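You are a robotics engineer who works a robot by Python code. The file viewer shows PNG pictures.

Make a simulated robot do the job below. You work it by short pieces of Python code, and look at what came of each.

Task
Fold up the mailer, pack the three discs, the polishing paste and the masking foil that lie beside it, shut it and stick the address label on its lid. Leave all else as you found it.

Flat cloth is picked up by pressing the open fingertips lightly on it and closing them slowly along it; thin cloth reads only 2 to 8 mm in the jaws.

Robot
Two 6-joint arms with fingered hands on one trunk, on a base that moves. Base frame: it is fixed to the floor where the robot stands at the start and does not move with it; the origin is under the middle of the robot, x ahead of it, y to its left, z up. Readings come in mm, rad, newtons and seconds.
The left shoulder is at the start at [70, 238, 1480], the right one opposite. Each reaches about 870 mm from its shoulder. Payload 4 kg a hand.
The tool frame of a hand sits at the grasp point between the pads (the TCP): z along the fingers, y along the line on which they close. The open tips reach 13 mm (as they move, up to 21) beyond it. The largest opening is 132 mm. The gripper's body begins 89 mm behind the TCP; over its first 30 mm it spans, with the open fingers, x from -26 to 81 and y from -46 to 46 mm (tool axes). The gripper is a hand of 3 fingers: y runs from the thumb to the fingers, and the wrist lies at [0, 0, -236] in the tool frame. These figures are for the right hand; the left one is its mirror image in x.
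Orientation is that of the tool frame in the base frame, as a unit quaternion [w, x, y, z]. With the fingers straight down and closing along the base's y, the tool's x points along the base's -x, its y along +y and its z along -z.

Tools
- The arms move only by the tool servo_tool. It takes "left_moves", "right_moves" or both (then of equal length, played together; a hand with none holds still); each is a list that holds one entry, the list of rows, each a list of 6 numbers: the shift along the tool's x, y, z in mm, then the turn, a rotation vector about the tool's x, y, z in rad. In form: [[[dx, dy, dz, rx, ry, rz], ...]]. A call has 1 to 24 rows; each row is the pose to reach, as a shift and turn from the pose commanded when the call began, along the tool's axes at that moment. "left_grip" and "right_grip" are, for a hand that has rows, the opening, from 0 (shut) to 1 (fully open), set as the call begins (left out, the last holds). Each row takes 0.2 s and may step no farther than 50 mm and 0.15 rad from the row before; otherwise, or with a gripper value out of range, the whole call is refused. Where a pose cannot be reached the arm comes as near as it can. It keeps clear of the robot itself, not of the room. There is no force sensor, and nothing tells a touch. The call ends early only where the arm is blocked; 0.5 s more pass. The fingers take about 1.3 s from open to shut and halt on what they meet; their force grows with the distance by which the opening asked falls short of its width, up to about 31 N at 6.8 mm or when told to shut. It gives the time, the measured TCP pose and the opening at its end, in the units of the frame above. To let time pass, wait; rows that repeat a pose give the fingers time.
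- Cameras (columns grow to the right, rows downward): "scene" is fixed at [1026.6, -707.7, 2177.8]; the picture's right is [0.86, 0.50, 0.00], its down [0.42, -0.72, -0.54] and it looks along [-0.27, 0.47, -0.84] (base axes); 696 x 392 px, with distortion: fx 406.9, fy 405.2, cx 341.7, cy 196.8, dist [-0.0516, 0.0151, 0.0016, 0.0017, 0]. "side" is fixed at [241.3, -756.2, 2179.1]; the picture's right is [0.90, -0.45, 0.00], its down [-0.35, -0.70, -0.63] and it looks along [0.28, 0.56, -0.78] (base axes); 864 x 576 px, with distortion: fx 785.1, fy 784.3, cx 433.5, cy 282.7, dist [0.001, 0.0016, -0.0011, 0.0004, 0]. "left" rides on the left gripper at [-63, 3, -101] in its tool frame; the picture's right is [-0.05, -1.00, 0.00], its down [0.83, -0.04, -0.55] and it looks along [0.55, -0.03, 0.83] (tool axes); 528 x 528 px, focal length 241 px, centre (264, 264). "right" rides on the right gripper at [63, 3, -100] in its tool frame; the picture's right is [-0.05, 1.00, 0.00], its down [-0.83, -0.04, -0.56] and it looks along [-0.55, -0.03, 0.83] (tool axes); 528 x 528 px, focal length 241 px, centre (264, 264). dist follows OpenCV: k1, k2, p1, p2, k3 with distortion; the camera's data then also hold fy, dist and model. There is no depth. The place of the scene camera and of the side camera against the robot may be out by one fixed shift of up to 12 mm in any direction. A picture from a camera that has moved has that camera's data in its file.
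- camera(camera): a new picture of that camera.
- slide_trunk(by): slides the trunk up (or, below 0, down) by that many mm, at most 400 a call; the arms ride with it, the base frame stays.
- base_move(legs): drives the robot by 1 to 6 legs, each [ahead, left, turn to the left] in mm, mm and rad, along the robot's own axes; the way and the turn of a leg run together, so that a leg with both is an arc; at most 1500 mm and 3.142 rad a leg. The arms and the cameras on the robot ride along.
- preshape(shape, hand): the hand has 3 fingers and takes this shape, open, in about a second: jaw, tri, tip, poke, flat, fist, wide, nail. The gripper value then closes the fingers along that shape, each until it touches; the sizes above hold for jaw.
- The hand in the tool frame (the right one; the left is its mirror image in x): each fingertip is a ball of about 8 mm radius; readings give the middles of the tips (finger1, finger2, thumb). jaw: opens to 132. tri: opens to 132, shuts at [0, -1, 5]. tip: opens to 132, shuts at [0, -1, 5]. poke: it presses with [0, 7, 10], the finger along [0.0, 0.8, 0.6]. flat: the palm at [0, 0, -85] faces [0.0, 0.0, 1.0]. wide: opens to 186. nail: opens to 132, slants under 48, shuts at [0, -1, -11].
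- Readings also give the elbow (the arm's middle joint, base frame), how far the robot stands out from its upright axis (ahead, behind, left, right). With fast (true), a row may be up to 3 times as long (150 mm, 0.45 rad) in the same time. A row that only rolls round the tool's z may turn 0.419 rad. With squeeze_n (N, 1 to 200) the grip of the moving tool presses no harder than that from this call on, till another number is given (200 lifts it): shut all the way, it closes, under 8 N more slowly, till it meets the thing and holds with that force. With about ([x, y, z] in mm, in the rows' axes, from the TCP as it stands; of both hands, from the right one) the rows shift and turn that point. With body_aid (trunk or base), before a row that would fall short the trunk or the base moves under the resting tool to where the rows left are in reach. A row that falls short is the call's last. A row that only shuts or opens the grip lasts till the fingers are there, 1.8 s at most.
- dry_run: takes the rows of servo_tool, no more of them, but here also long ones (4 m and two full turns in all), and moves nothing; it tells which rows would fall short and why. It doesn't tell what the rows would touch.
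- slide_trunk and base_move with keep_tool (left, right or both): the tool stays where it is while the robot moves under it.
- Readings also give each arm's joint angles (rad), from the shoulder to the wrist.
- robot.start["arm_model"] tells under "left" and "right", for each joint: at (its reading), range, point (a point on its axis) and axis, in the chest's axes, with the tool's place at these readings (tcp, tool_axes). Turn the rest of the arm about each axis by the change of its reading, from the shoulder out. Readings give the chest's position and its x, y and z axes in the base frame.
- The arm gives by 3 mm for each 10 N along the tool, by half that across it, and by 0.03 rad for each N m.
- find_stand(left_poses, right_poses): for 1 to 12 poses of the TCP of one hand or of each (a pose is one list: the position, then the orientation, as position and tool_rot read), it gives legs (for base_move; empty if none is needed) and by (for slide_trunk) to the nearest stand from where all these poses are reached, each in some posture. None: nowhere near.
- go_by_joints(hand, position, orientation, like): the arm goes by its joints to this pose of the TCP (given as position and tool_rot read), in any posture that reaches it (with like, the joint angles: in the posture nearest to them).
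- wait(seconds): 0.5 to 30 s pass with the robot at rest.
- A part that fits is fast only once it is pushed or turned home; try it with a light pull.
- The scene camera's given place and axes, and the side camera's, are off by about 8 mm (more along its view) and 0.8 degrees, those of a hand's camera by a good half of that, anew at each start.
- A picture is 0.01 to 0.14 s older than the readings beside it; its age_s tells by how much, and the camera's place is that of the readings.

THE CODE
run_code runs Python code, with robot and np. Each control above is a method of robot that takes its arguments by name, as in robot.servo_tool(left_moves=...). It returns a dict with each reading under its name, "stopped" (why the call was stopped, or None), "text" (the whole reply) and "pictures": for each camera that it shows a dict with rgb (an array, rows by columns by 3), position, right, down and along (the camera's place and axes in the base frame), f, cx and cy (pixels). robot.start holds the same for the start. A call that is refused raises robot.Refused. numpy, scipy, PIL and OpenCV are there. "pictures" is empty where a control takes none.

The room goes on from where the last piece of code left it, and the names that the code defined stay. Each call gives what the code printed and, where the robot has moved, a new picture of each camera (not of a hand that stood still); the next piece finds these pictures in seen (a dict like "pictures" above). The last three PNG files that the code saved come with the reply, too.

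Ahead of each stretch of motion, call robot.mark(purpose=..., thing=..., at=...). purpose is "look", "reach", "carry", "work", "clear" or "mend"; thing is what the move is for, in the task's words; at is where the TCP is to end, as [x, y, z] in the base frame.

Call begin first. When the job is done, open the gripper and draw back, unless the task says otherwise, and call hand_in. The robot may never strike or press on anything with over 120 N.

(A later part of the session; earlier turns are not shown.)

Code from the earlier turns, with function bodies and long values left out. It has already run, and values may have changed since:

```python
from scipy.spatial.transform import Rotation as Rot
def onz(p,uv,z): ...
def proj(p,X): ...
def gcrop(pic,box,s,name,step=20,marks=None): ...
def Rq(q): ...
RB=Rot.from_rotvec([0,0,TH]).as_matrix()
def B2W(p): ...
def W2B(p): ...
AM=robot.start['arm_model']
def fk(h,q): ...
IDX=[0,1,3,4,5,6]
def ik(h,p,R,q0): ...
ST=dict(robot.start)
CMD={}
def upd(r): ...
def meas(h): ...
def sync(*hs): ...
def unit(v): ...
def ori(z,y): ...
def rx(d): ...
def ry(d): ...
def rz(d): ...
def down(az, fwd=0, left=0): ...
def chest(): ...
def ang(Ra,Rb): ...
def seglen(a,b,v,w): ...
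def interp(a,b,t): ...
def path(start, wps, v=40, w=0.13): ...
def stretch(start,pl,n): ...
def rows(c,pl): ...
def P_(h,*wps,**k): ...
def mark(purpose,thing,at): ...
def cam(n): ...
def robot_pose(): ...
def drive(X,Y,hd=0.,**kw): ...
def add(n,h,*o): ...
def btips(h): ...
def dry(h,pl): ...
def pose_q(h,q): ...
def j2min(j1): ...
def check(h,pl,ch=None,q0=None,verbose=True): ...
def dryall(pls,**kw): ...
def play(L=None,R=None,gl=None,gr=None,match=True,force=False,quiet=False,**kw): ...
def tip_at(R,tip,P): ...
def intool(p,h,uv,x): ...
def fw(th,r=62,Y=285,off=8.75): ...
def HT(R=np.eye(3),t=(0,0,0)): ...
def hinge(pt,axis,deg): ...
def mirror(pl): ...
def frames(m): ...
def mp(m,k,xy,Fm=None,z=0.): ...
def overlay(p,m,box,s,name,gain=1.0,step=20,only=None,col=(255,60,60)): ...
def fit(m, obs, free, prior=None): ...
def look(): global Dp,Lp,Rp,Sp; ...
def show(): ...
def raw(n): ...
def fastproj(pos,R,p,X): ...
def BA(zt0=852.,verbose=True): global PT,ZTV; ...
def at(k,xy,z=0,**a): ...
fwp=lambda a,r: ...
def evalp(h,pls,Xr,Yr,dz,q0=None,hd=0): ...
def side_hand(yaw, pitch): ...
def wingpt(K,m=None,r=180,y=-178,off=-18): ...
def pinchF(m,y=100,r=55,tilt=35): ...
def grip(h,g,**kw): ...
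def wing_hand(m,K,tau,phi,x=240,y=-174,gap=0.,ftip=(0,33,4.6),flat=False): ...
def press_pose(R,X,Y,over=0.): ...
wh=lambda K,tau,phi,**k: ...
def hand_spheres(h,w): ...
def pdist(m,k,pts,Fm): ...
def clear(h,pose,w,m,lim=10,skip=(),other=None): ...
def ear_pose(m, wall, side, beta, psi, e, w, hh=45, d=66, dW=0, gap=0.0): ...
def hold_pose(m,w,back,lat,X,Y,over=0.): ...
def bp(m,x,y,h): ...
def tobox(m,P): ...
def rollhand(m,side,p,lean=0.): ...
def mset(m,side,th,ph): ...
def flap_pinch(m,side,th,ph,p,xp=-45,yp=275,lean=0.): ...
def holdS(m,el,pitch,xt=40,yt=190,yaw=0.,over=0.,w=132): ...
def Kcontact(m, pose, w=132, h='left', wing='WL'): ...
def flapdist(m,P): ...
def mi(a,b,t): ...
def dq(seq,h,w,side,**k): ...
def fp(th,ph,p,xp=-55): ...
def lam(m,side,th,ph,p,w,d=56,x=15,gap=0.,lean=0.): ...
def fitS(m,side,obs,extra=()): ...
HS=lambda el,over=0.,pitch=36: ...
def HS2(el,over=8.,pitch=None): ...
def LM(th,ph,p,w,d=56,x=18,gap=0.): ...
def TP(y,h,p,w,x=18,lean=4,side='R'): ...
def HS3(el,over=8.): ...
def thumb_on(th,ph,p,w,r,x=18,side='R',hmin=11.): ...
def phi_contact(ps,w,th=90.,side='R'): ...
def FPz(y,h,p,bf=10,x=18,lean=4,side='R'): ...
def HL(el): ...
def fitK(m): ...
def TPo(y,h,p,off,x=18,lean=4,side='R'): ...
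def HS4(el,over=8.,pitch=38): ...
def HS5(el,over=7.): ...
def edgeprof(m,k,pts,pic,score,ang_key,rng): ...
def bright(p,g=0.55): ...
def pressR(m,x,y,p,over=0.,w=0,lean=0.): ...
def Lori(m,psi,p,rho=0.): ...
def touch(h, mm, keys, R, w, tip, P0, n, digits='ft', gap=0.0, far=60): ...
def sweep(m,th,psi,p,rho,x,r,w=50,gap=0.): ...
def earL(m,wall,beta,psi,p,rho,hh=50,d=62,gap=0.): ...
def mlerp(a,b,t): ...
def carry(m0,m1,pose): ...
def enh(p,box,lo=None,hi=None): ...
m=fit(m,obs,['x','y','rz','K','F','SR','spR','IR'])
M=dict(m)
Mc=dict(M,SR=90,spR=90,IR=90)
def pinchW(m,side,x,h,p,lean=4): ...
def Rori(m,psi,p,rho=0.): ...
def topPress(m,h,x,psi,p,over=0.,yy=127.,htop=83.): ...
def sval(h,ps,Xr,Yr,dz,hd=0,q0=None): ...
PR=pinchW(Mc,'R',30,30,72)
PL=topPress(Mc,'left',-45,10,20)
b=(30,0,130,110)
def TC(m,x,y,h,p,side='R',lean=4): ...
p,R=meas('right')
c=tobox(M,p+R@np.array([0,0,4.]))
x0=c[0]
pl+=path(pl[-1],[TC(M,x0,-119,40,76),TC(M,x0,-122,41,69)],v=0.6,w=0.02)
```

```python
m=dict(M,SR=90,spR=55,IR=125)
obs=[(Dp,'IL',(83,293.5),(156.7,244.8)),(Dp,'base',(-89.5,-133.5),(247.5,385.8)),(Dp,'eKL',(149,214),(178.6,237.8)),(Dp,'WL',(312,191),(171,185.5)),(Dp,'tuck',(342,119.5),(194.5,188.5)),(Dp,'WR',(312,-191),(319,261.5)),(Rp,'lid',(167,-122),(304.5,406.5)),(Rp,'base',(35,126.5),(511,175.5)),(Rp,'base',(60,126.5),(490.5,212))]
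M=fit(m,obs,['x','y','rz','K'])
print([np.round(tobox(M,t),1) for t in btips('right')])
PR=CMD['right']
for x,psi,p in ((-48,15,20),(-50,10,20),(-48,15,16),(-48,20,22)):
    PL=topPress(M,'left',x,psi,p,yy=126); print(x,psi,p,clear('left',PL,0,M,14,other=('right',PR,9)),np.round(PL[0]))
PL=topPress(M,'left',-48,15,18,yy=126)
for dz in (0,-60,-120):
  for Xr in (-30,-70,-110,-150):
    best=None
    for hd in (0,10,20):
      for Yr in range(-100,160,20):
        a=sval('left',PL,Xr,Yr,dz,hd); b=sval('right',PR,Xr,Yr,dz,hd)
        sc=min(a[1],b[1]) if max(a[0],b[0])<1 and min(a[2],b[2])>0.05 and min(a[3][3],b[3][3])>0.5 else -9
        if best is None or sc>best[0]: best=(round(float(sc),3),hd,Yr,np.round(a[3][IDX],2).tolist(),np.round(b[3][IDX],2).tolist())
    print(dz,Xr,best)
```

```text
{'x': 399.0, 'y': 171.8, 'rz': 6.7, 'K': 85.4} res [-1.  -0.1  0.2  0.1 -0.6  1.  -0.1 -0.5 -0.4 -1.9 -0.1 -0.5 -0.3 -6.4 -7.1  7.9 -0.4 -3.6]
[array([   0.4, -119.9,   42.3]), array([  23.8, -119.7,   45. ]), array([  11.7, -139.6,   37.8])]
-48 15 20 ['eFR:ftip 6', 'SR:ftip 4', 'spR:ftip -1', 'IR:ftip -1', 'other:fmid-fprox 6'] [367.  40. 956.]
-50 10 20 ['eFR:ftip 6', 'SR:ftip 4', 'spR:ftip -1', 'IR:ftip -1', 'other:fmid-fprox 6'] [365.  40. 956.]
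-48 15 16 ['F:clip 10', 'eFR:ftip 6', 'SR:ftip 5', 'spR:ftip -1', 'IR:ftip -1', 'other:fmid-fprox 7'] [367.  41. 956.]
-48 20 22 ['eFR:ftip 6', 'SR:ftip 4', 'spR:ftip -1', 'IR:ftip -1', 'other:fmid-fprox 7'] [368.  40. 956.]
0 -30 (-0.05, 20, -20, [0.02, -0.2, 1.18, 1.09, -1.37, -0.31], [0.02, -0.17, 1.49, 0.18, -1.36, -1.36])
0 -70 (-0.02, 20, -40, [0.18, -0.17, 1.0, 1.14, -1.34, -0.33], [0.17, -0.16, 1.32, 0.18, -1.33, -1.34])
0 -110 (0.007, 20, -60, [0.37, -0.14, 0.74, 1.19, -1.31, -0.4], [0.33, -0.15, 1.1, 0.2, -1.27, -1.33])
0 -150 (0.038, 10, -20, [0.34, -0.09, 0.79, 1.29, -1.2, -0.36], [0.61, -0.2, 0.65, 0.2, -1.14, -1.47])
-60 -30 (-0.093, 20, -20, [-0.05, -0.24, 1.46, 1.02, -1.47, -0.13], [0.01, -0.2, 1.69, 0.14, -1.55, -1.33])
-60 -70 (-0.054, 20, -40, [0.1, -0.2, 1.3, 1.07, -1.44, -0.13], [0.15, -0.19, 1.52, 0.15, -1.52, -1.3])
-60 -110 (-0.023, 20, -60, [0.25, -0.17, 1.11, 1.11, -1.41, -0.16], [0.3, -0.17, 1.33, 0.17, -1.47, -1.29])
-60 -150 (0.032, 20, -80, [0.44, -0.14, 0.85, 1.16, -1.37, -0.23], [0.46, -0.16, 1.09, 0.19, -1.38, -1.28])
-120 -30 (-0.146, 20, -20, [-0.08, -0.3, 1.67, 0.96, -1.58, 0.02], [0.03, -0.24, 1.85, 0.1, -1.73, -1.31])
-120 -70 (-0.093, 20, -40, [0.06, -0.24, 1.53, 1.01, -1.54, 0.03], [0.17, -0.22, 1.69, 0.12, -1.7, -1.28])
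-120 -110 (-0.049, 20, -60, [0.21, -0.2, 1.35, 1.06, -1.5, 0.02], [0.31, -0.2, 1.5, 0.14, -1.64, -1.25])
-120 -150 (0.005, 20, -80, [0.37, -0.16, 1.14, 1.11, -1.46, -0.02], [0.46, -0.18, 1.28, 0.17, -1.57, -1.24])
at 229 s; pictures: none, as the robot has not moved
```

```python
def wpose(ps):
    q=Rot.from_matrix(RB@ps[1]).as_quat(); return [float(x) for x in np.r_[B2W(ps[0]),q[3],q[:3]]]
def stand(L=None,R=None):
    a={}
    if L: a['left_poses']=[wpose(p) for p in L]
    if R: a['right_poses']=[wpose(p) for p in R]
    r=robot.find_stand(**a); print(r['text']); return r
PL=topPress(M,'left',-49,12,18,yy=126); PLd=topPress(M,'left',-49,12,18,yy=126,over=18)
r=stand([PL,PLd],[PR]); print({k:v for k,v in r.items() if k not in ('text','pictures')})
PR2=TC(M,12,-129.5,43,63); print(clear('right',PR2,9,M,6))
r=stand([PL,PLd],[PR2])
for PRx in (PR,PR2):
  for Xr in (-70,-110,-130):
    best=None
    for hd in (0,10,20,30):
      for Yr in range(-160,160,15):
        a=sval('left',PL,Xr,Yr,0,hd); b=sval('right',PRx,Xr,Yr,0,hd)
        sc=min(a[1],b[1]) if max(a[0],b[0])<1 and min(a[2],b[2])>0.05 and min(a[3][3],b[3][3])>0.5 else -9
        if best is None or sc>best[0]: best=(round(float(sc),3),hd,Yr,np.round(a[3][IDX],2).tolist(),np.round(b[3][IDX],2).tolist())
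    print(Xr,best)
```

```text
legs: None
by: None
{'stopped': None, 'legs': None, 'by': None}
['eFR:ftip 4', 'eKR:fmid 1', 'SR:ttip -1', 'spR:fmid -1', 'IR:fmid -2']
legs: None
by: None
-70 (0.011, 30, -100, [0.5, -0.19, 0.51, 1.1, -1.41, -0.52], [0.14, -0.1, 1.36, 0.21, -1.29, -1.18])
-110 (0.014, 20, -55, [0.42, -0.15, 0.65, 1.18, -1.33, -0.44], [0.32, -0.14, 1.11, 0.21, -1.27, -1.33])
-130 (0.018, 0, 80, [0.14, -0.13, 1.06, 1.25, -1.1, -0.26], [0.56, -0.2, 0.73, 0.21, -1.24, -1.63])
-70 (0.012, 20, -55, [0.23, -0.14, 0.93, 1.16, -1.39, -0.36], [0.17, -0.14, 1.3, 0.32, -1.29, -1.37])
-110 (0.035, 20, -70, [0.44, -0.12, 0.63, 1.2, -1.35, -0.45], [0.32, -0.12, 1.09, 0.34, -1.23, -1.38])
-130 (0.045, 0, 65, [0.14, -0.1, 1.07, 1.28, -1.12, -0.25], [0.58, -0.18, 0.67, 0.34, -1.21, -1.69])
at 229 s; pictures: scene, side
```

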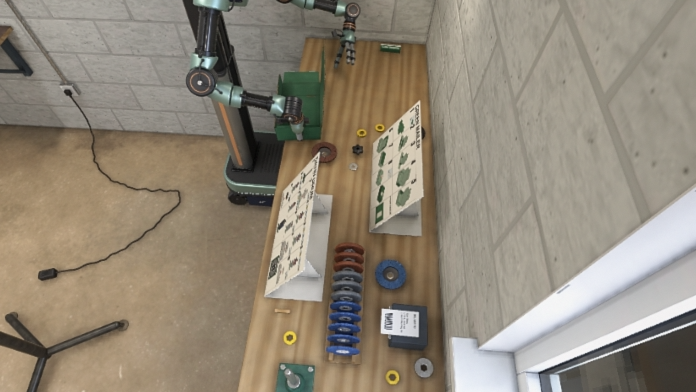

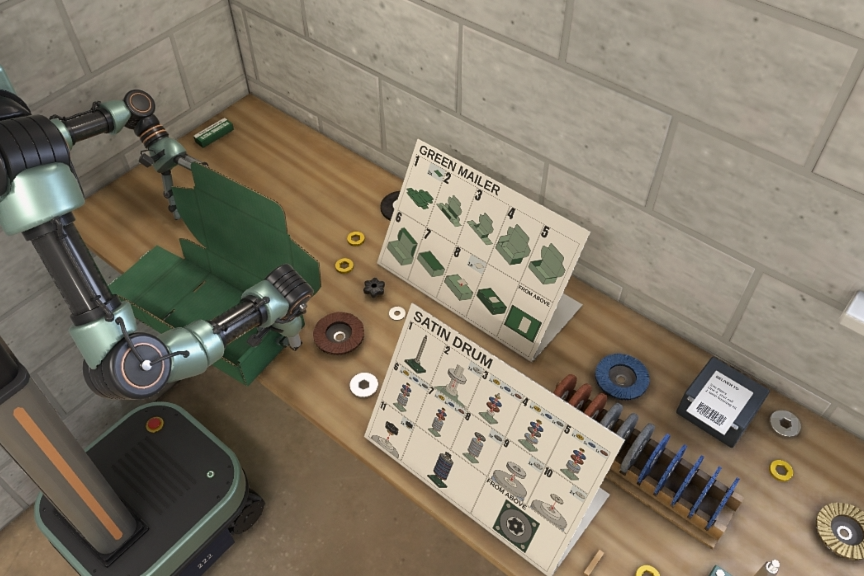

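```python
def dry_at(Xr,Yr,hd,L=None,R=None,dz=0):
    cp,cR=chest(); x,y,th=robot_pose()
    T=rz(np.degrees(th)-hd); f=lambda ps:(T@(ps[0]-np.array([Xr,Yr,dz]))+np.array([cp[0],cp[1],0]),T@ps[1])
    a={}
    for h,pl in (('left',L),('right',R)):
        if pl: a[h+'_moves']=[rows(CMD[h],[f(p) for p in pl])]
    return robot.dry_run(**a)['text']
def up(ps,d): return (ps[0]+np.array(d,float),ps[1])
for Xr,Yr,hd in ((-130,80,0),(-130,65,0),(-130,95,0),(-110,-55,20),(-100,10,10)):
    print(Xr,Yr,hd,dry_at(Xr,Yr,hd,[up(PL,(0,80,20)),up(PL,(0,30,10)),PL,PLd],[PR]*4),'\n')
```

```text
-130 80 0 every row is in reach
left fingertips at the last pose, as now bent (base frame): [[477.0, 610.0, 948.0], [472.0, 616.0, 925.0], [364.0, 513.0, 936.0]]
right fingertips at the last pose, as now bent (base frame): [[456.0, 597.0, 894.0], [476.0, 609.0, 897.0], [476.0, 586.0, 890.0]] 

-130 65 0 every row is in reach
left fingertips at the last pose, as now bent (base frame): [[471.0, 624.0, 948.0], [466.0, 630.0, 925.0], [358.0, 527.0, 936.0]]
right fingertips at the last pose, as now bent (base frame): [[449.0, 611.0, 894.0], [470.0, 623.0, 896.0], [470.0, 600.0, 890.0]] 

-130 95 0 every row is in reach
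left fingertips at the last pose, as now bent (base frame): [[483.0, 597.0, 948.0], [478.0, 602.0, 925.0], [370.0, 499.0, 937.0]]
right fingertips at the last pose, as now bent (base frame): [[462.0, 584.0, 894.0], [482.0, 596.0, 897.0], [482.0, 572.0, 890.0]] 

-110 -55 20 every row is in reach
left fingertips at the last pose, as now bent (base frame): [[487.0, 550.0, 948.0], [484.0, 557.0, 925.0], [348.0, 497.0, 936.0]]
right fingertips at the last pose, as now bent (base frame): [[463.0, 545.0, 894.0], [486.0, 549.0, 897.0], [478.0, 527.0, 891.0]] 

-100 10 10 right hand would fall short: row 1, 2, 3, 4 (row 1: the arm would meet the robot's body; short by 24.0 mm and 0.017 rad; no clear posture reaches the last pose from here; it does with the base 71.0 mm ahead and 71.0 to the left; it does with the tool turned by [0.244, 0.087, 0.017] rad about the base axes; with body_aid the robot looks for a place from which the rows are in reach)
left fingertips at the last pose, as now bent (base frame): [[459.0, 576.0, 948.0], [455.0, 582.0, 925.0], [331.0, 500.0, 936.0]]
right fingertips at the last pose, as now bent (base frame): [[436.0, 567.0, 894.0], [458.0, 575.0, 897.0], [454.0, 552.0, 890.0]]
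at 229 s; pictures: scene, side
```

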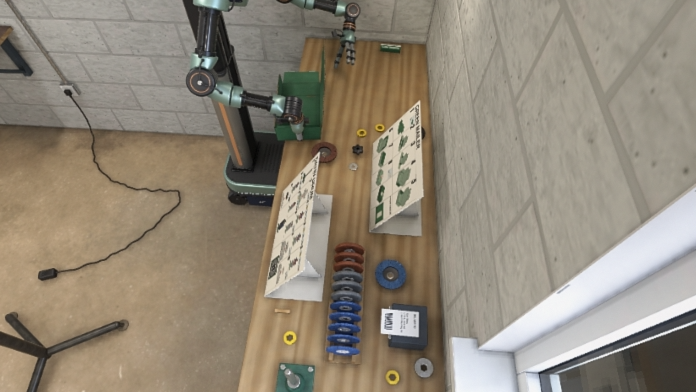

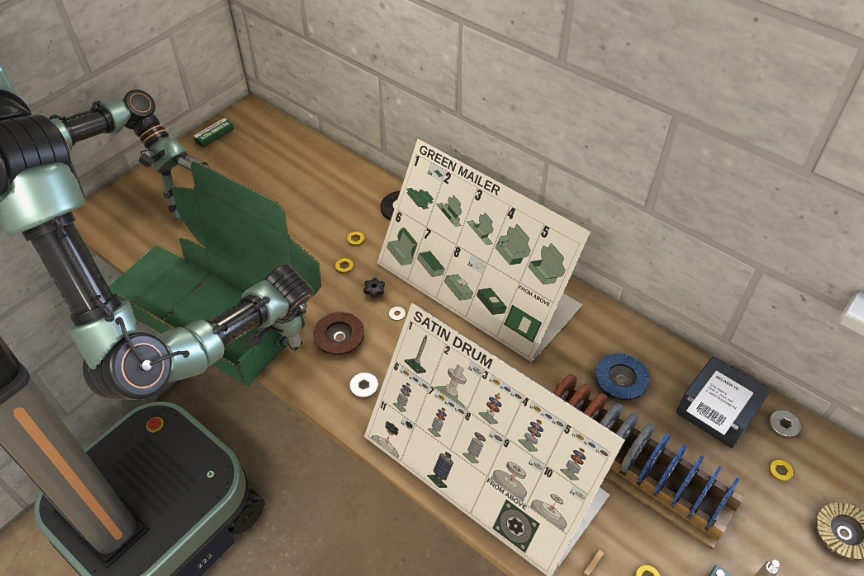

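```python
Lpre=(np.array([472,448,992.]),PL[1])
pl=P_('left',(np.array([545,452,962.]),interp(CMD['left'],Lpre,0.4)[1]),Lpre,v=30)
for i,ps in enumerate(pl): print(clear('left',ps,max(0,132-25*i),M,25),end=' ')
check('left',pl)
for t in np.linspace(0,1,6):
    d=np.array([-246,-308,0])*t; a=sval('right',PR,116+d[0],388+d[1],0); print(round(t,1),clear('left',up(Lpre,d),0,M,25,other=('right',PR,9)),np.round(a[:3],2))
```

```text
[] [] ['roomwall:wr 21'] ['roomwall:wr 15'] ['roomwall:wr 12'] ['roomwall:wr 11'] ['roomwall:wr 10'] ['roomwall:wr 11'] ['roomwall:wr 13'] ['roomwall:wr 16'] left n 10 ikerr 0.0 margin 0.43 self 0.18 |j6|>1.18 jump 0.12 armYmax 735 armZmin 1008 q [-0.35, 0.11, 0.0, 1.68, 1.43, -1.18, -0.14]
0.0 ['roomwall:wr 16'] [0.  0.8 0.7]
0.2 [] [0.  0.6 0.6]
0.4 [] [0.  0.3 0.5]
0.6 [] [0.  0.2 0.4]
0.8 [] [0.  0.  0.3]
1.0 [] [0.  0.  0.2]
at 229 s; pictures: none, as the robot has not moved
```

```python
Lpre=(np.array([445,430,992.]),PL[1])
pl=P_('left',(np.array([528,437,962.]),interp(CMD['left'],Lpre,0.4)[1]),Lpre,v=30)
for i,ps in enumerate(pl): print(clear('left',ps,max(0,132-25*i),M,20),end=' ')
e,ym,_=check('left',pl)
for t in np.linspace(0,1,6): print(clear('left',up(Lpre,np.array([-246,-308,0])*t),0,M,25,other=('right',PR,9)),end=' ')
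assert ym<=728
mark('mend','mailer',PL[0])
play(L=pl,gl=0,quiet=True)
drive(-130,80,0,keep_tool='right'); show(); print(PR[0])
look()
overlay(Dp,M,(90,150,330,390),4.2,'a.png',gain=1.6)
overlay(Lp,M,(0,0,528,528),1.8,'b.png',gain=1.5,step=40)
```

```text
[] [] [] [] [] [] [] [] [] [] left n 10 ikerr 0.0 margin 0.42 self 0.17 |j6|>1.18 jump 0.12 armYmax 721 armZmin 1008 q [-0.43, 0.06, 0.0, 1.74, 1.39, -1.18, -0.16]
[] [] [] [] [] [] robot -130.0 80.1 0.41 None [594.0, 269.0, 310.0, 302.0]
left p [200.2 123.2 990.2] cmd-meas [0. 0. 0.] dang 0.0 w 0.0 q [-0.442, 0.058, 0.0, 1.737, 1.401, -1.175, -0.182]
right p [429.2  47.4 898.6] cmd-meas [0. 0. 0.] dang 0.0 w 11.2 q [0.543, -0.211, 0.0, 0.766, 0.187, -1.262, -1.62]
chest [-127.4   80.  1479.6] [-0.02, 0.08, 0.26]
[427.   44.6 897.6]
at 240 s; pictures: scene, right, left, side, a.png, b.png
```

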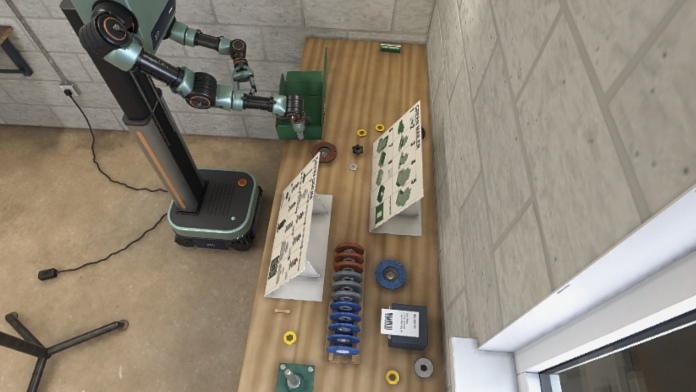

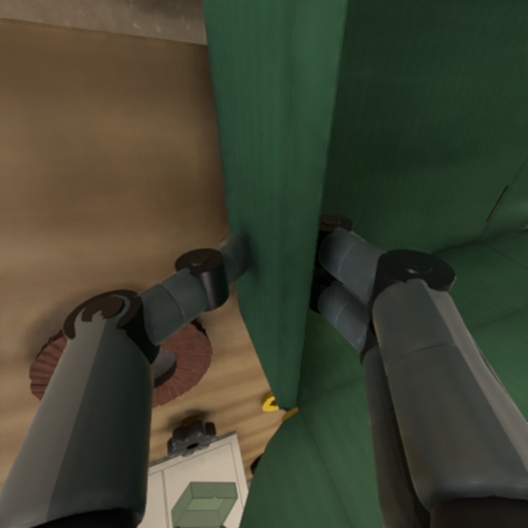

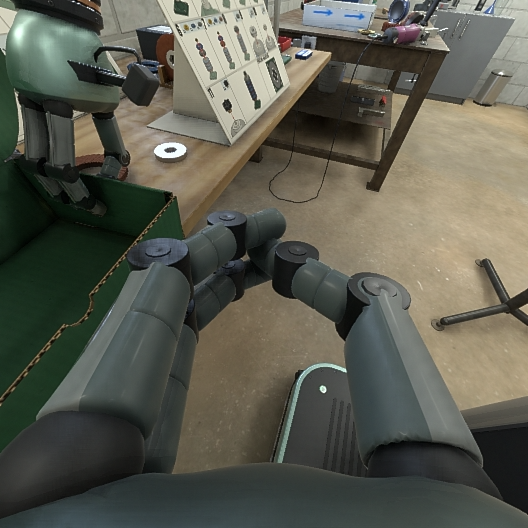

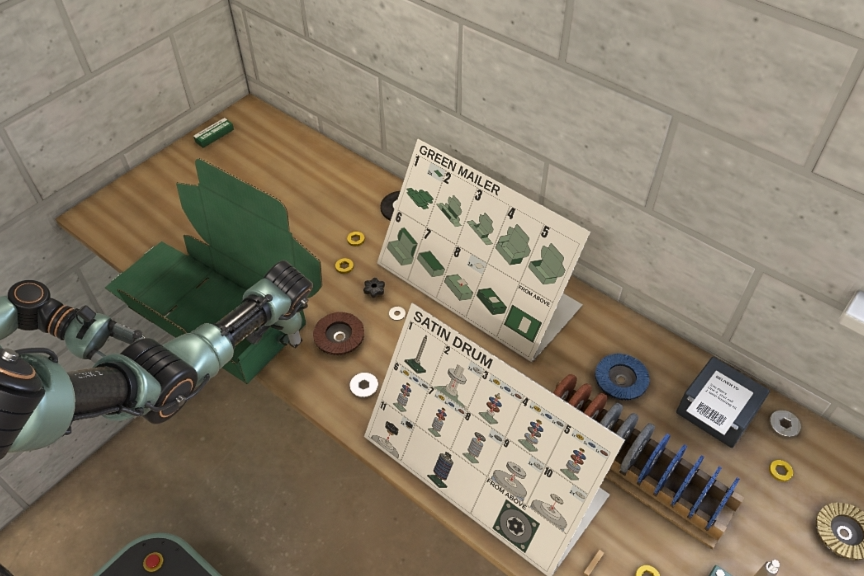

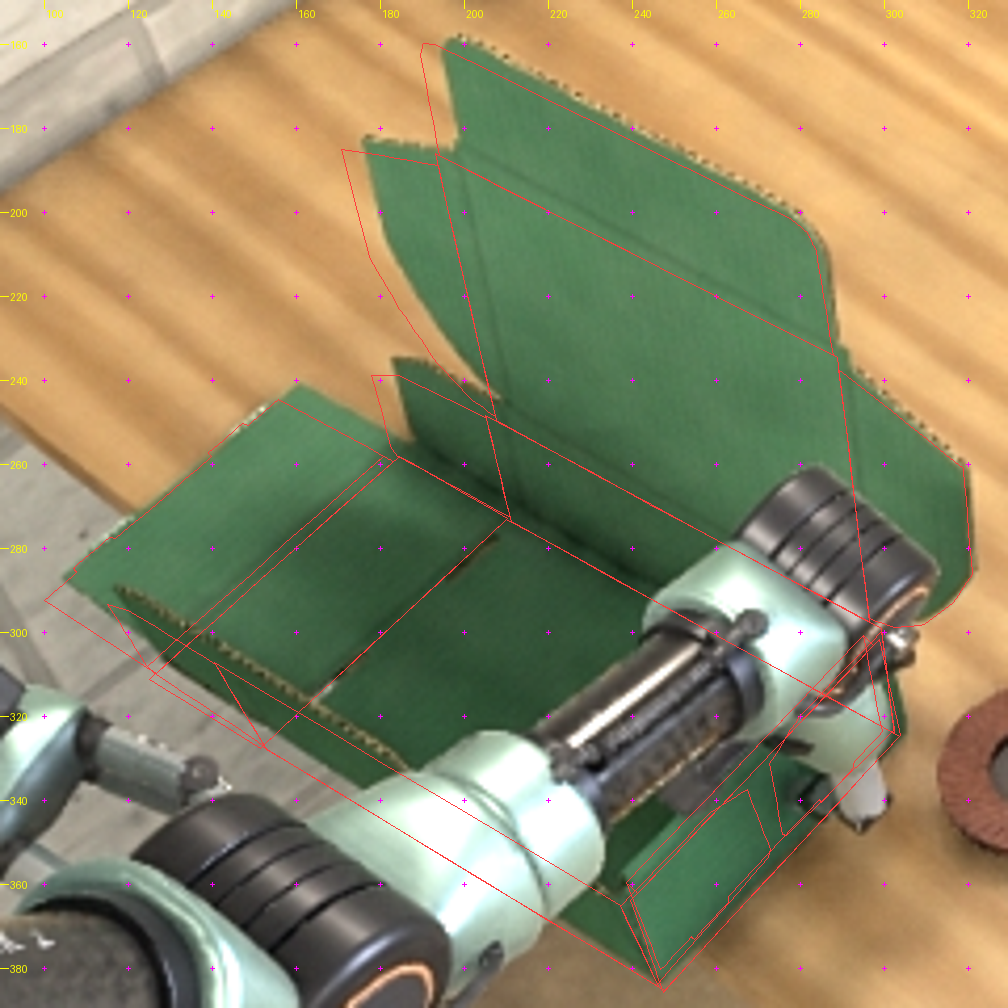

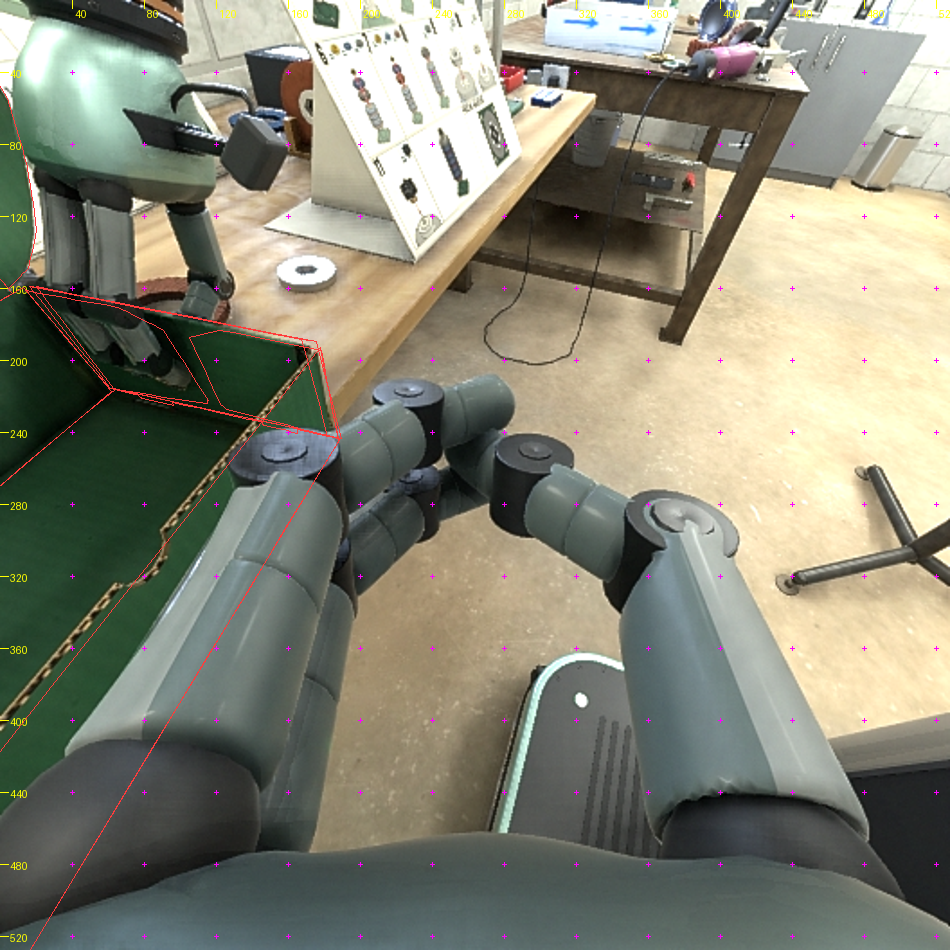

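```python
obs=[(Dp,'IL',(83,293.5),(160.3,240.6)),(Dp,'IL',(-83,293.5),(104.2,287)),(Dp,'base',(-89.5,-133.5),(246.5,384)),(Dp,'eKL',(149,214),(183,234.5)),(Dp,'WL',(312,191),(176,182)),(Dp,'tuck',(342,119.5),(198.5,185.3)),(Dp,'WR',(312,-191),(319.3,260.5)),(Lp,'base',(88.5,-125),(62,216))]
M=fit(M,obs,['x','y','rz','K'])
PR=CMD['right']; print([np.round(tobox(M,t),1) for t in btips('right')])
PL=topPress(M,'left',-50,12,18,yy=126.5); print(clear('left',PL,0,M,14,other=('right',PR,9)),PL[0])
yb=rz(M['rz'])@np.array([0,1.,0]); xb=rz(M['rz'])@np.array([1.,0,0])
Hov=up(PL,yb*35+np.array([0,0,14.]))
pl=P_('left',up(PL,yb*70-xb*40+np.array([0,0,26.])),Hov,v=35)
print([clear('left',ps,0,M,15,other=('right',PR,9)) for ps in pl])
mark('mend','mailer',PL[0])
play(L=pl)
look()
overlay(Lp,M,(0,0,528,528),1.8,'b.png',gain=1.8,step=40)
gcrop(bright(Lp),(40,100,340,330),3.3,'a.png',step=20)
```

```text
{'x': 403.8, 'y': 172.9, 'rz': 4.6, 'K': 85.3} res [ 1.   0.4  0.1  0.2 -0.2  1.  -0.1  1.4  0.2  0.3  0.1 -0.8  0.3  1.8 -1.7  2. ]
[array([   2.7, -118.6,   43.4]), array([  26.4, -118.4,   46.8]), array([  15.8, -138.5,   39.2])]
['eFR:ftip 6', 'SR:ftip 4', 'spR:ftip -1', 'IR:ftip -1', 'other:fmid-fprox 8'] [365.4  42.3 956.2]
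[[], [], [], [], [], []]
left p [360.2  76.1 969.4] cmd-meas [2.3 1.1 0.8] dang 0.2 w 0.0 q [0.098, -0.059, 0.0, 1.18, 1.281, -1.194, -0.201]
right p [429.6  47.6 898.7] cmd-meas [-0.4 -0.2 -0.1] dang 0.3 w 11.5 q [0.541, -0.213, 0.0, 0.773, 0.178, -1.267, -1.616]
chest [-124.9   79.9 1479.9] [-0.01, 0.14, 0.26]
at 243 s; pictures: scene, left, side, b.png, a.png
```

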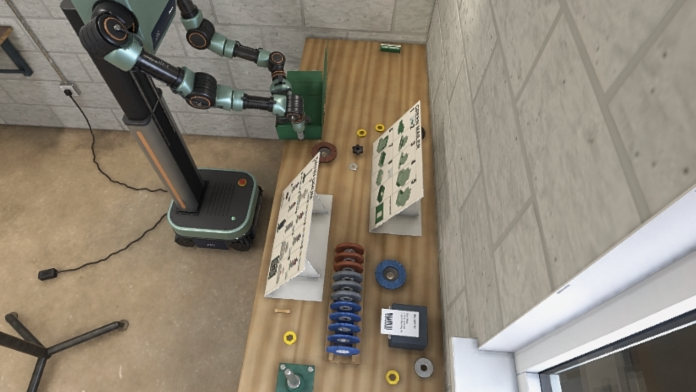

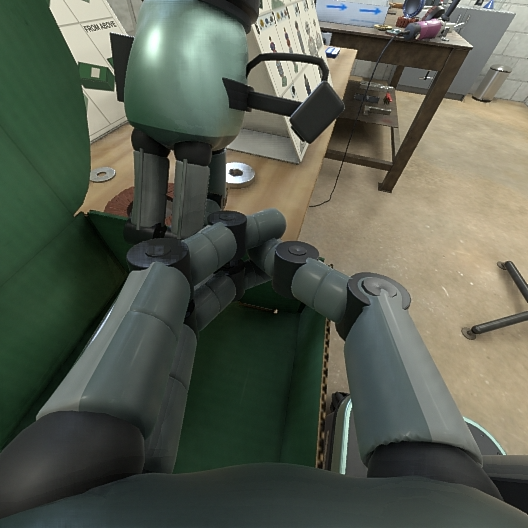

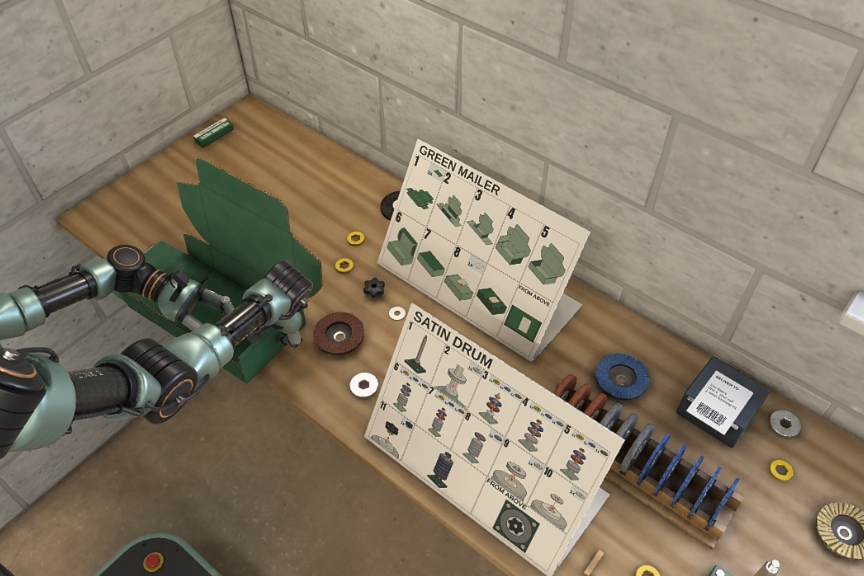

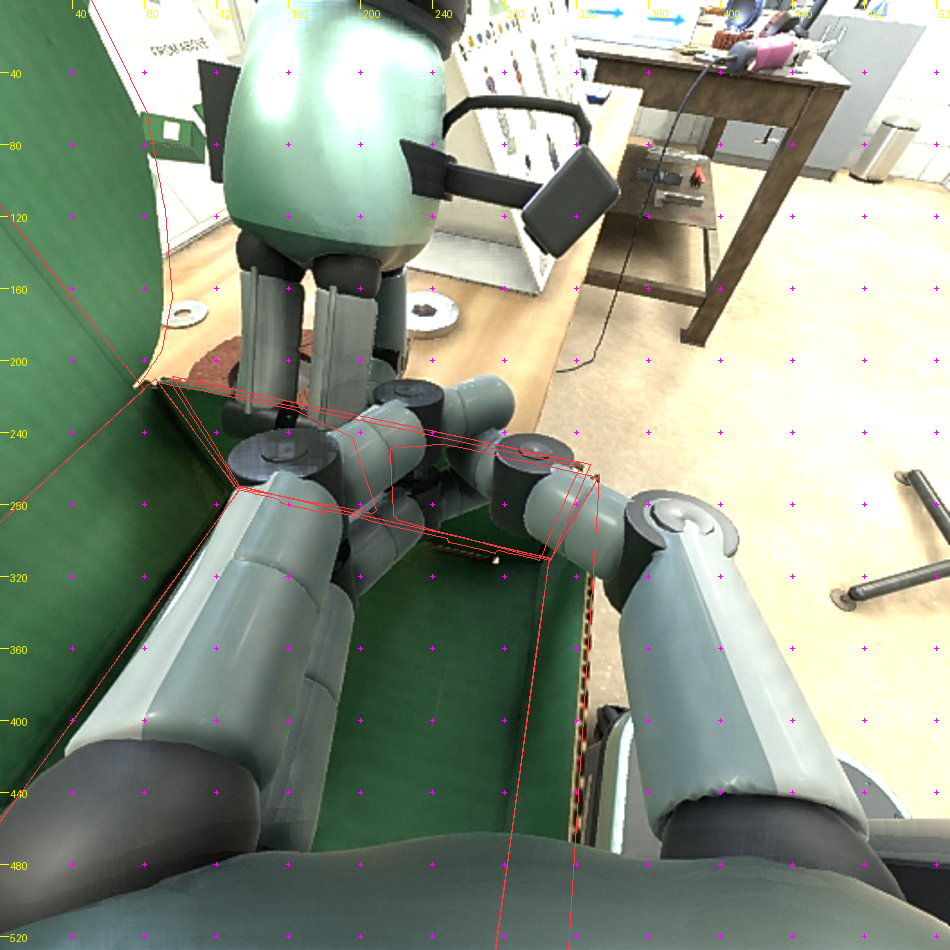

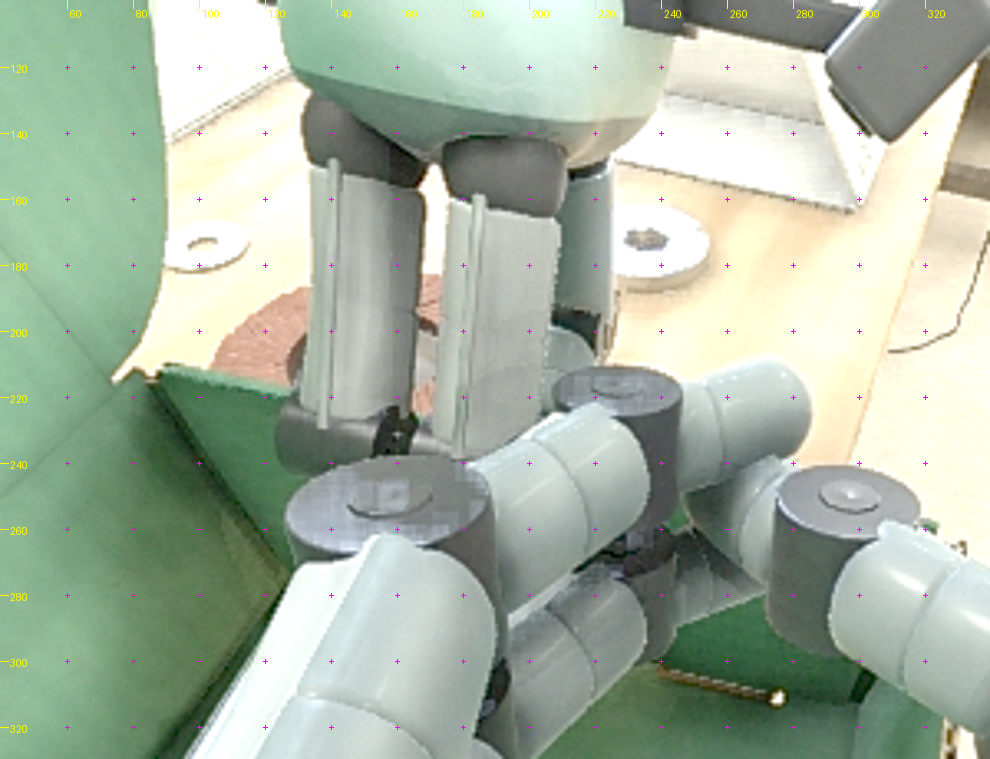

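```python
b=(225,280,315,335); gcrop(enh(Lp,b,5,70),b,12,'a.png',step=10)
print('cam',tobox(M,W2B(Lp['position'])))
for h in (0,2,4,6): print(h,np.round(proj(Lp,B2W(np.array([bp(M,-47,-126,h),bp(M,-47,-126+h,0)]))),1).tolist())
print(np.round([tobox(M,t) for t in btips('left')],1))
```

```text
cam [-63.  -15.4 205. ]
0 [[260.8, 305.6], [260.8, 305.6]]
2 [[260.9, 304.6], [260.3, 307.4]]
4 [[261.0, 303.5], [259.9, 309.2]]
6 [[261.1, 302.5], [259.4, 311.1]]
[[-51.3 -99.3 127.3]
 [-51.7 -92.1 103.9]
 [-50.1 -93.3 116.3]]
at 243 s; pictures: a.png
```

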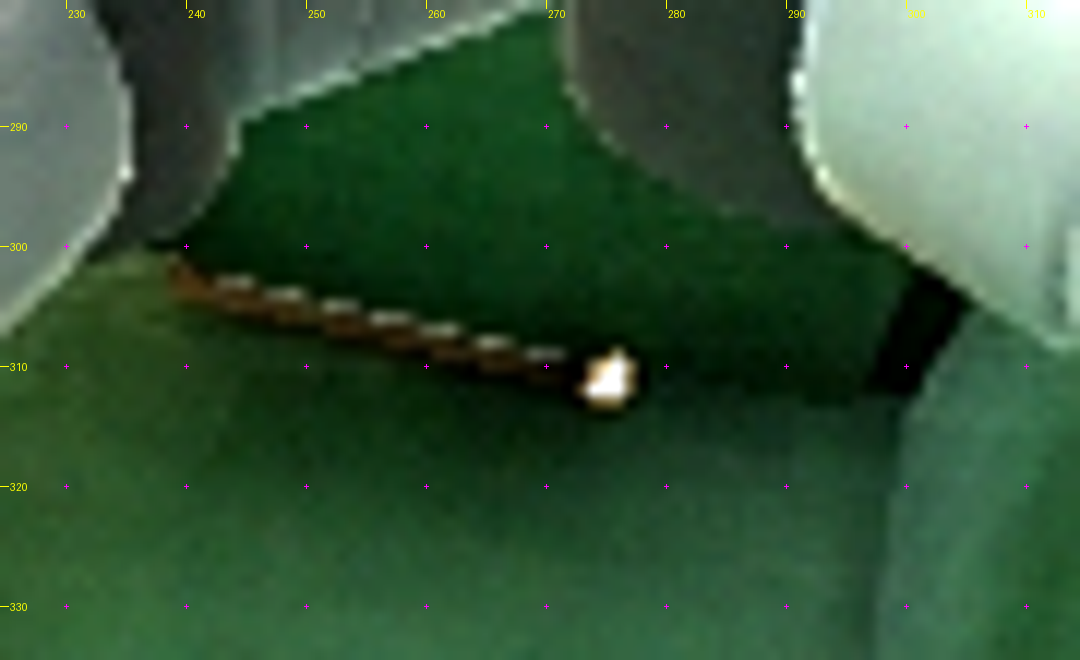

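```python
tp=lambda over: topPress(M,'left',-49,12,18,yy=127,over=over)
pl=P_('left',tp(-7),v=20); pl+=path(pl[-1],[tp(12)],v=4)
mark('work','mailer',pl[-1][0])
play(L=pl)
print(np.round([tobox(M,t) for t in btips('left')],1),ST['left_fingertips']); print(np.round([tobox(M,t) for t in btips('right')],1))
look()
gcrop(bright(Lp),(40,100,400,380),2.8,'a.png',step=20)
gcrop(bright(Rp),(0,0,528,528),1.8,'b.png',step=40)
```

```text
left p [368.2  39.1 949.2] cmd-meas [-1.8  2.8 -5. ] dang 0.6 w 0.0 q [0.168, -0.124, 0.0, 1.004, 1.274, -1.131, -0.305]
right p [428.9  48.5 899. ] cmd-meas [ 0.3 -1.1 -0.4] dang 0.3 w 11.5 q [0.545, -0.213, 0.0, 0.764, 0.178, -1.262, -1.616]
chest [-127.2   80.6 1479.2] [-0.02, 0.09, 0.26]
[[ -46.3 -136.7  107.2]
 [ -49.1 -129.2   84.5]
 [ -45.1 -130.8   96.2]] [[-12.2, -1.3, 2.5], [11.8, -2.5, 1.7], [0.0, 1.1, 0.5]]
[[   2.5 -117.5   43.8]
 [  27.8 -117.9   46.6]
 [  15.6 -137.4   39.6]]
at 245 s; pictures: scene, left, side, a.png, b.png
```

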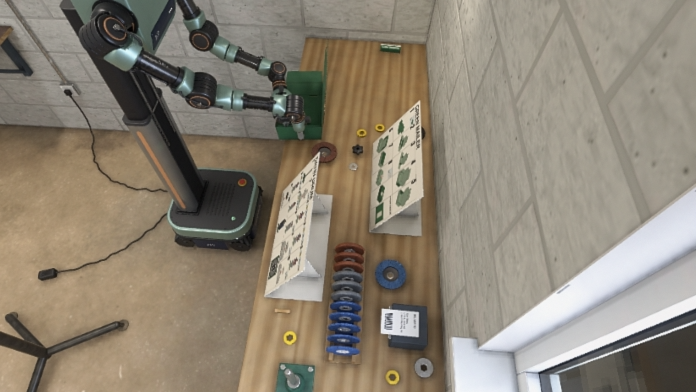

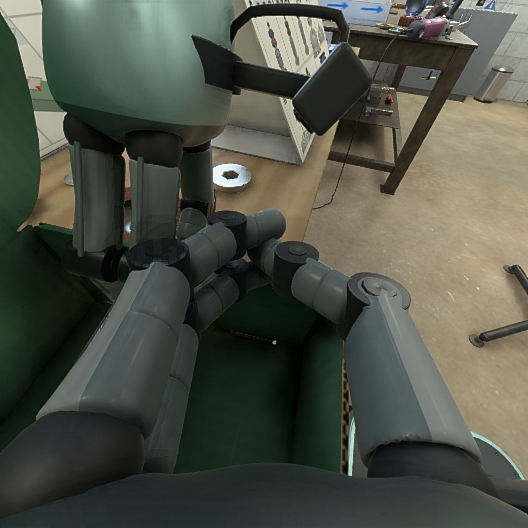

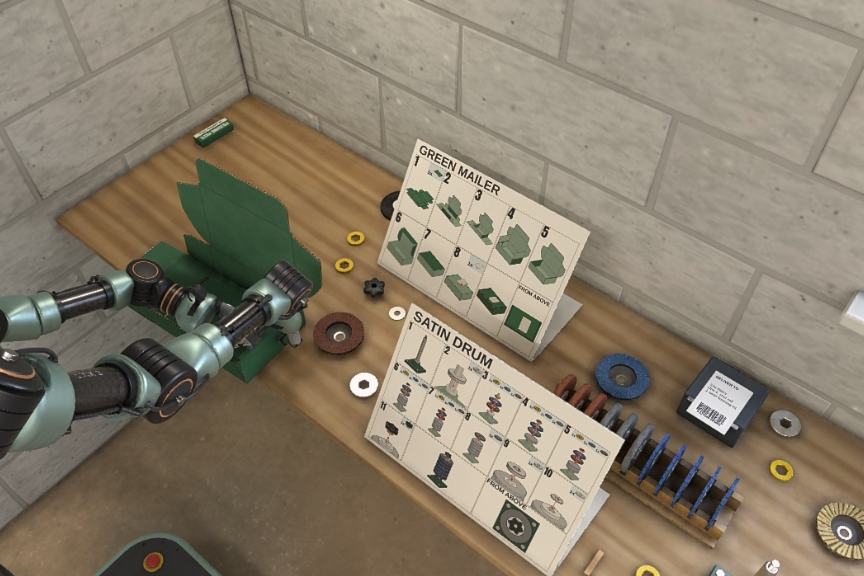

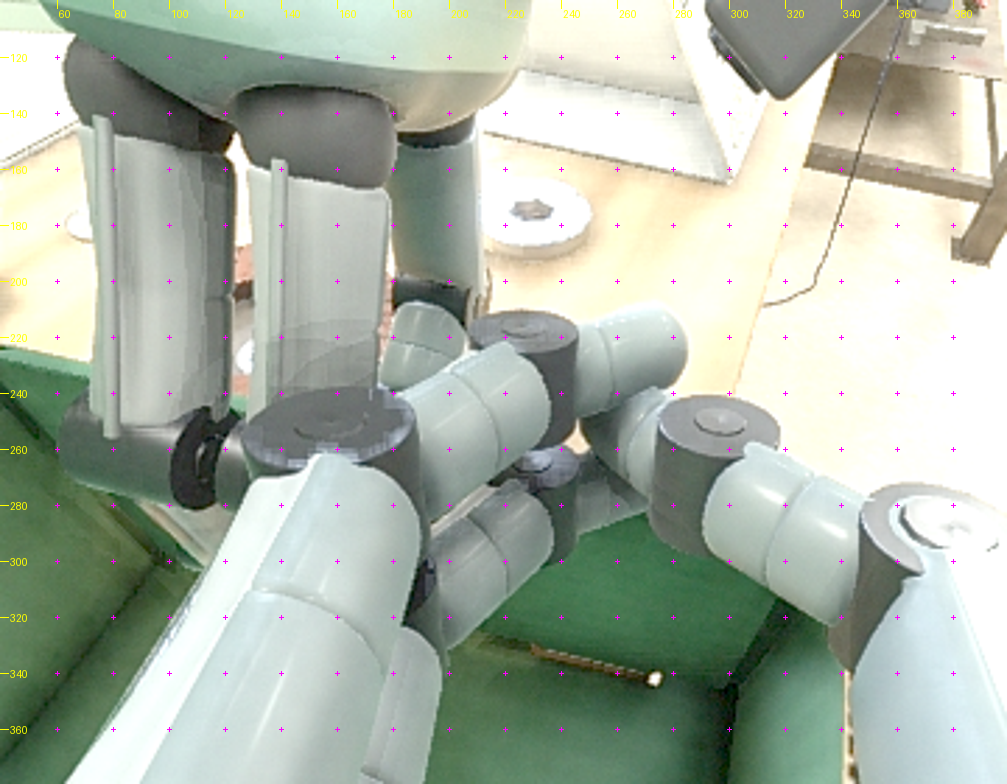

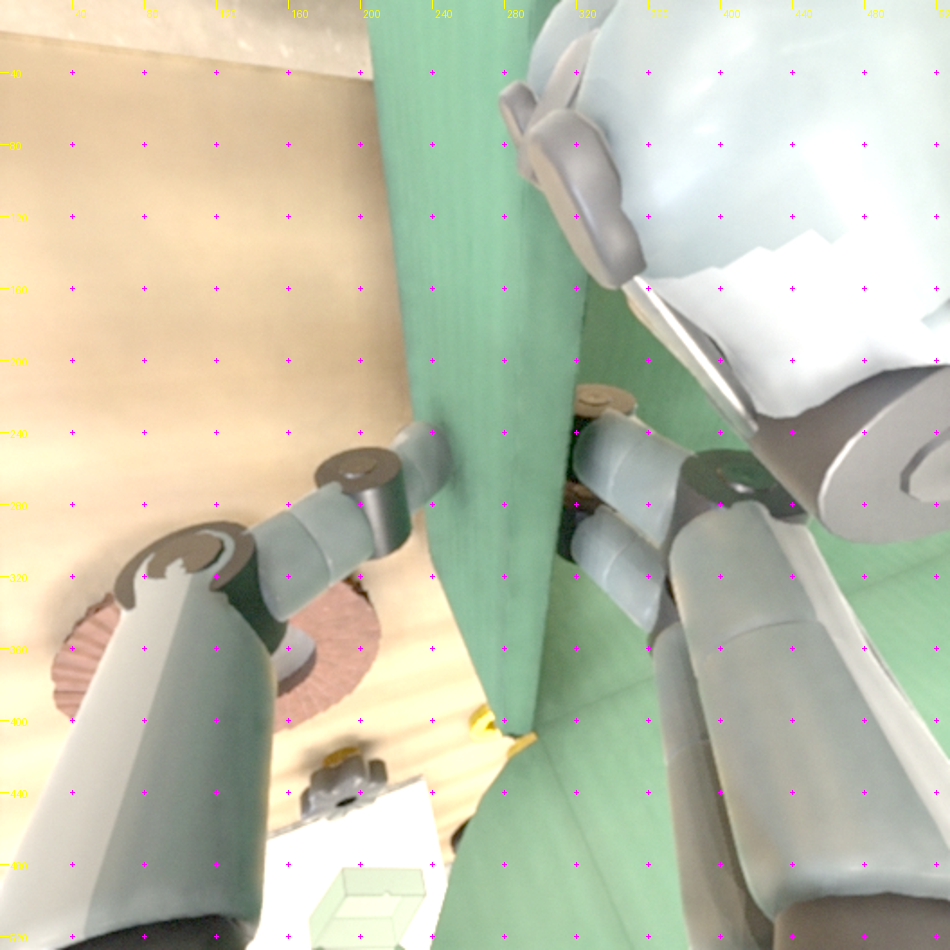

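```python
b=(205,310,315,365); gcrop(enh(Lp,b,5,70),b,10,'a.png',step=10)
b=(0,190,110,310); gcrop(enh(Lp,b,5,90),b,8,'b.png',step=10)
b=(240,130,360,420); gcrop(enh(Rp,b,40,110),b,3.6,'c.png',step=20)
print('cam',tobox(M,W2B(Lp['position'])),tobox(M,W2B(Rp['position'])))
```

```text
cam [-59.1 -50.9 183.8] [ -50.3 -158.3  132. ]
at 245 s; pictures: a.png, b.png, c.png
```

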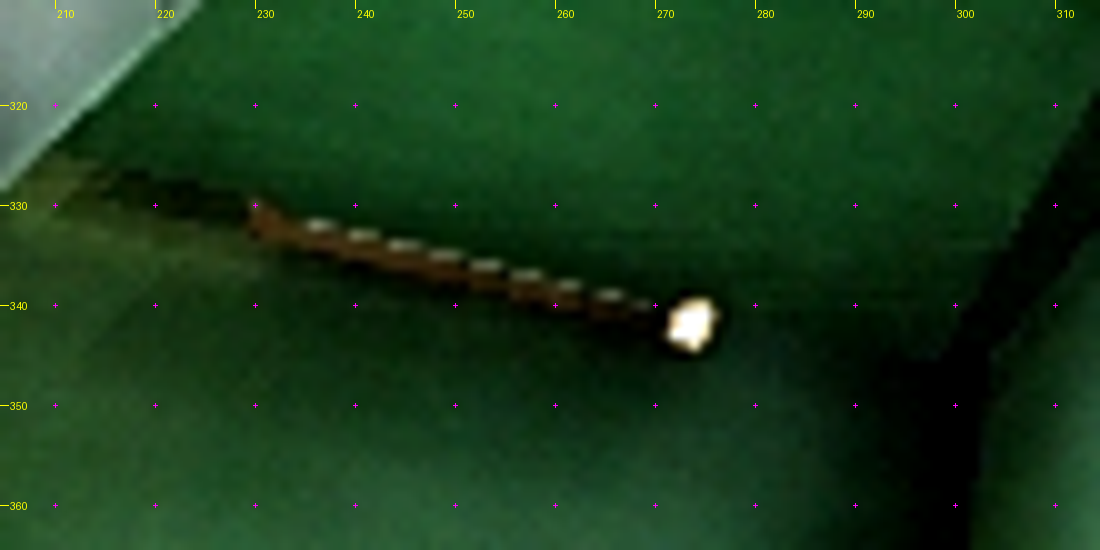

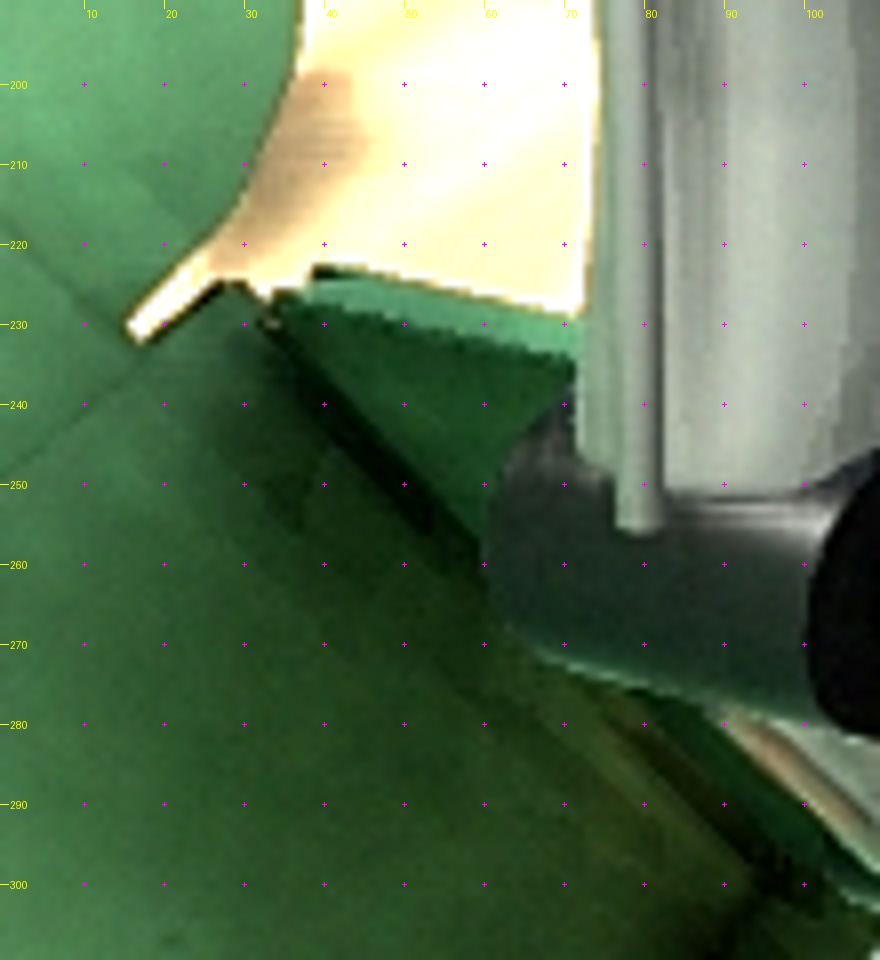

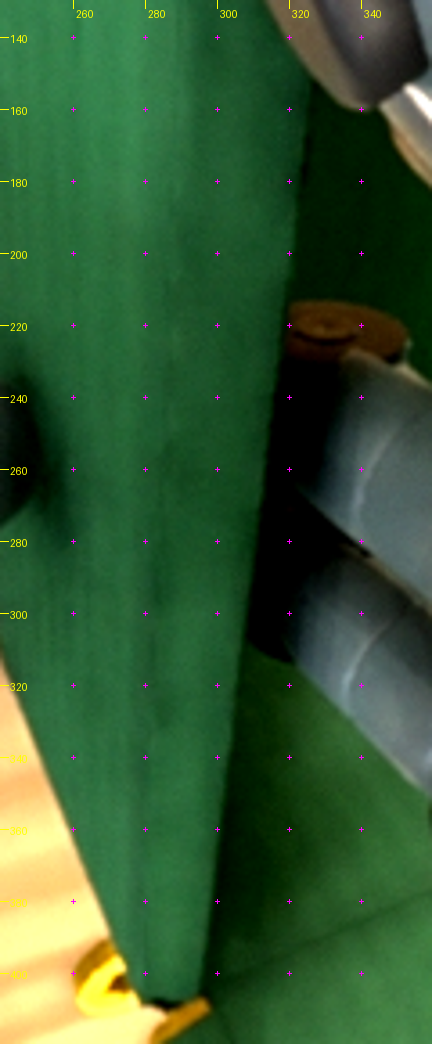

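```python
def tabcrop(name):
    uv=proj(Lp,B2W(bp(M,-47,-125,0)))[0].astype(int); b=(uv[0]-50,uv[1]-28,uv[0]+60,uv[1]+27); gcrop(enh(Lp,b,5,70),b,9,name,step=10)
pl=P_('left',tp(17),v=2.5)
mark('work','mailer',pl[-1][0])
play(L=pl)
print(np.round([tobox(M,t) for t in btips('left')],1)[1]); look(); tabcrop('a.png')
r=upd(robot.servo_tool(right_moves=[[[0,0,0,0,0,0]]*3],right_grip=24/132)); show()
print(np.round([tobox(M,t) for t in btips('left')],1)[1]); print(np.round([tobox(M,t) for t in btips('right')],1),ST['right_fingertips'])
look(); tabcrop('b.png')
b=(0,190,110,310); gcrop(enh(Lp,b,5,90),b,8,'c.png',step=10)
```

```text
left p [368.9  37.9 949.8] cmd-meas [ -2.5   3.9 -10.6] dang 0.9 w 0.0 q [0.18, -0.124, 0.0, 0.981, 1.285, -1.127, -0.321]
right p [428.8  48.4 899. ] cmd-meas [ 0.4 -1.  -0.4] dang 0.3 w 11.5 q [0.546, -0.213, 0.0, 0.759, 0.18, -1.258, -1.616]
chest [-127.7   80.  1480.9] [-0.02, 0.04, 0.26]
[ -49.8 -129.9   84.7]
left p [369.8  39.5 947.4] cmd-meas [-3.4  2.4 -8.2] dang 0.8 w 0.0 q [0.182, -0.124, 0.0, 0.977, 1.285, -1.126, -0.325]
right p [427.3  46.3 899.3] cmd-meas [ 1.9  1.1 -0.7] dang 0.1 w 23.6 q [0.541, -0.209, 0.0, 0.768, 0.187, -1.264, -1.62]
chest [-128.    79.6 1480.8] [-0.01, 0.04, 0.26]
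[ -48.7 -128.4   82.3]
[[   1.  -108.1   47.8]
 [  25.1 -107.4   49.3]
 [  14.6 -146.6   35.6]] [[11.8, 19.6, 5.1], [-12.3, 20.0, 5.1], [-0.5, -21.1, 3.7]]
at 249 s; pictures: scene, right, side, a.png, b.png, c.png
```

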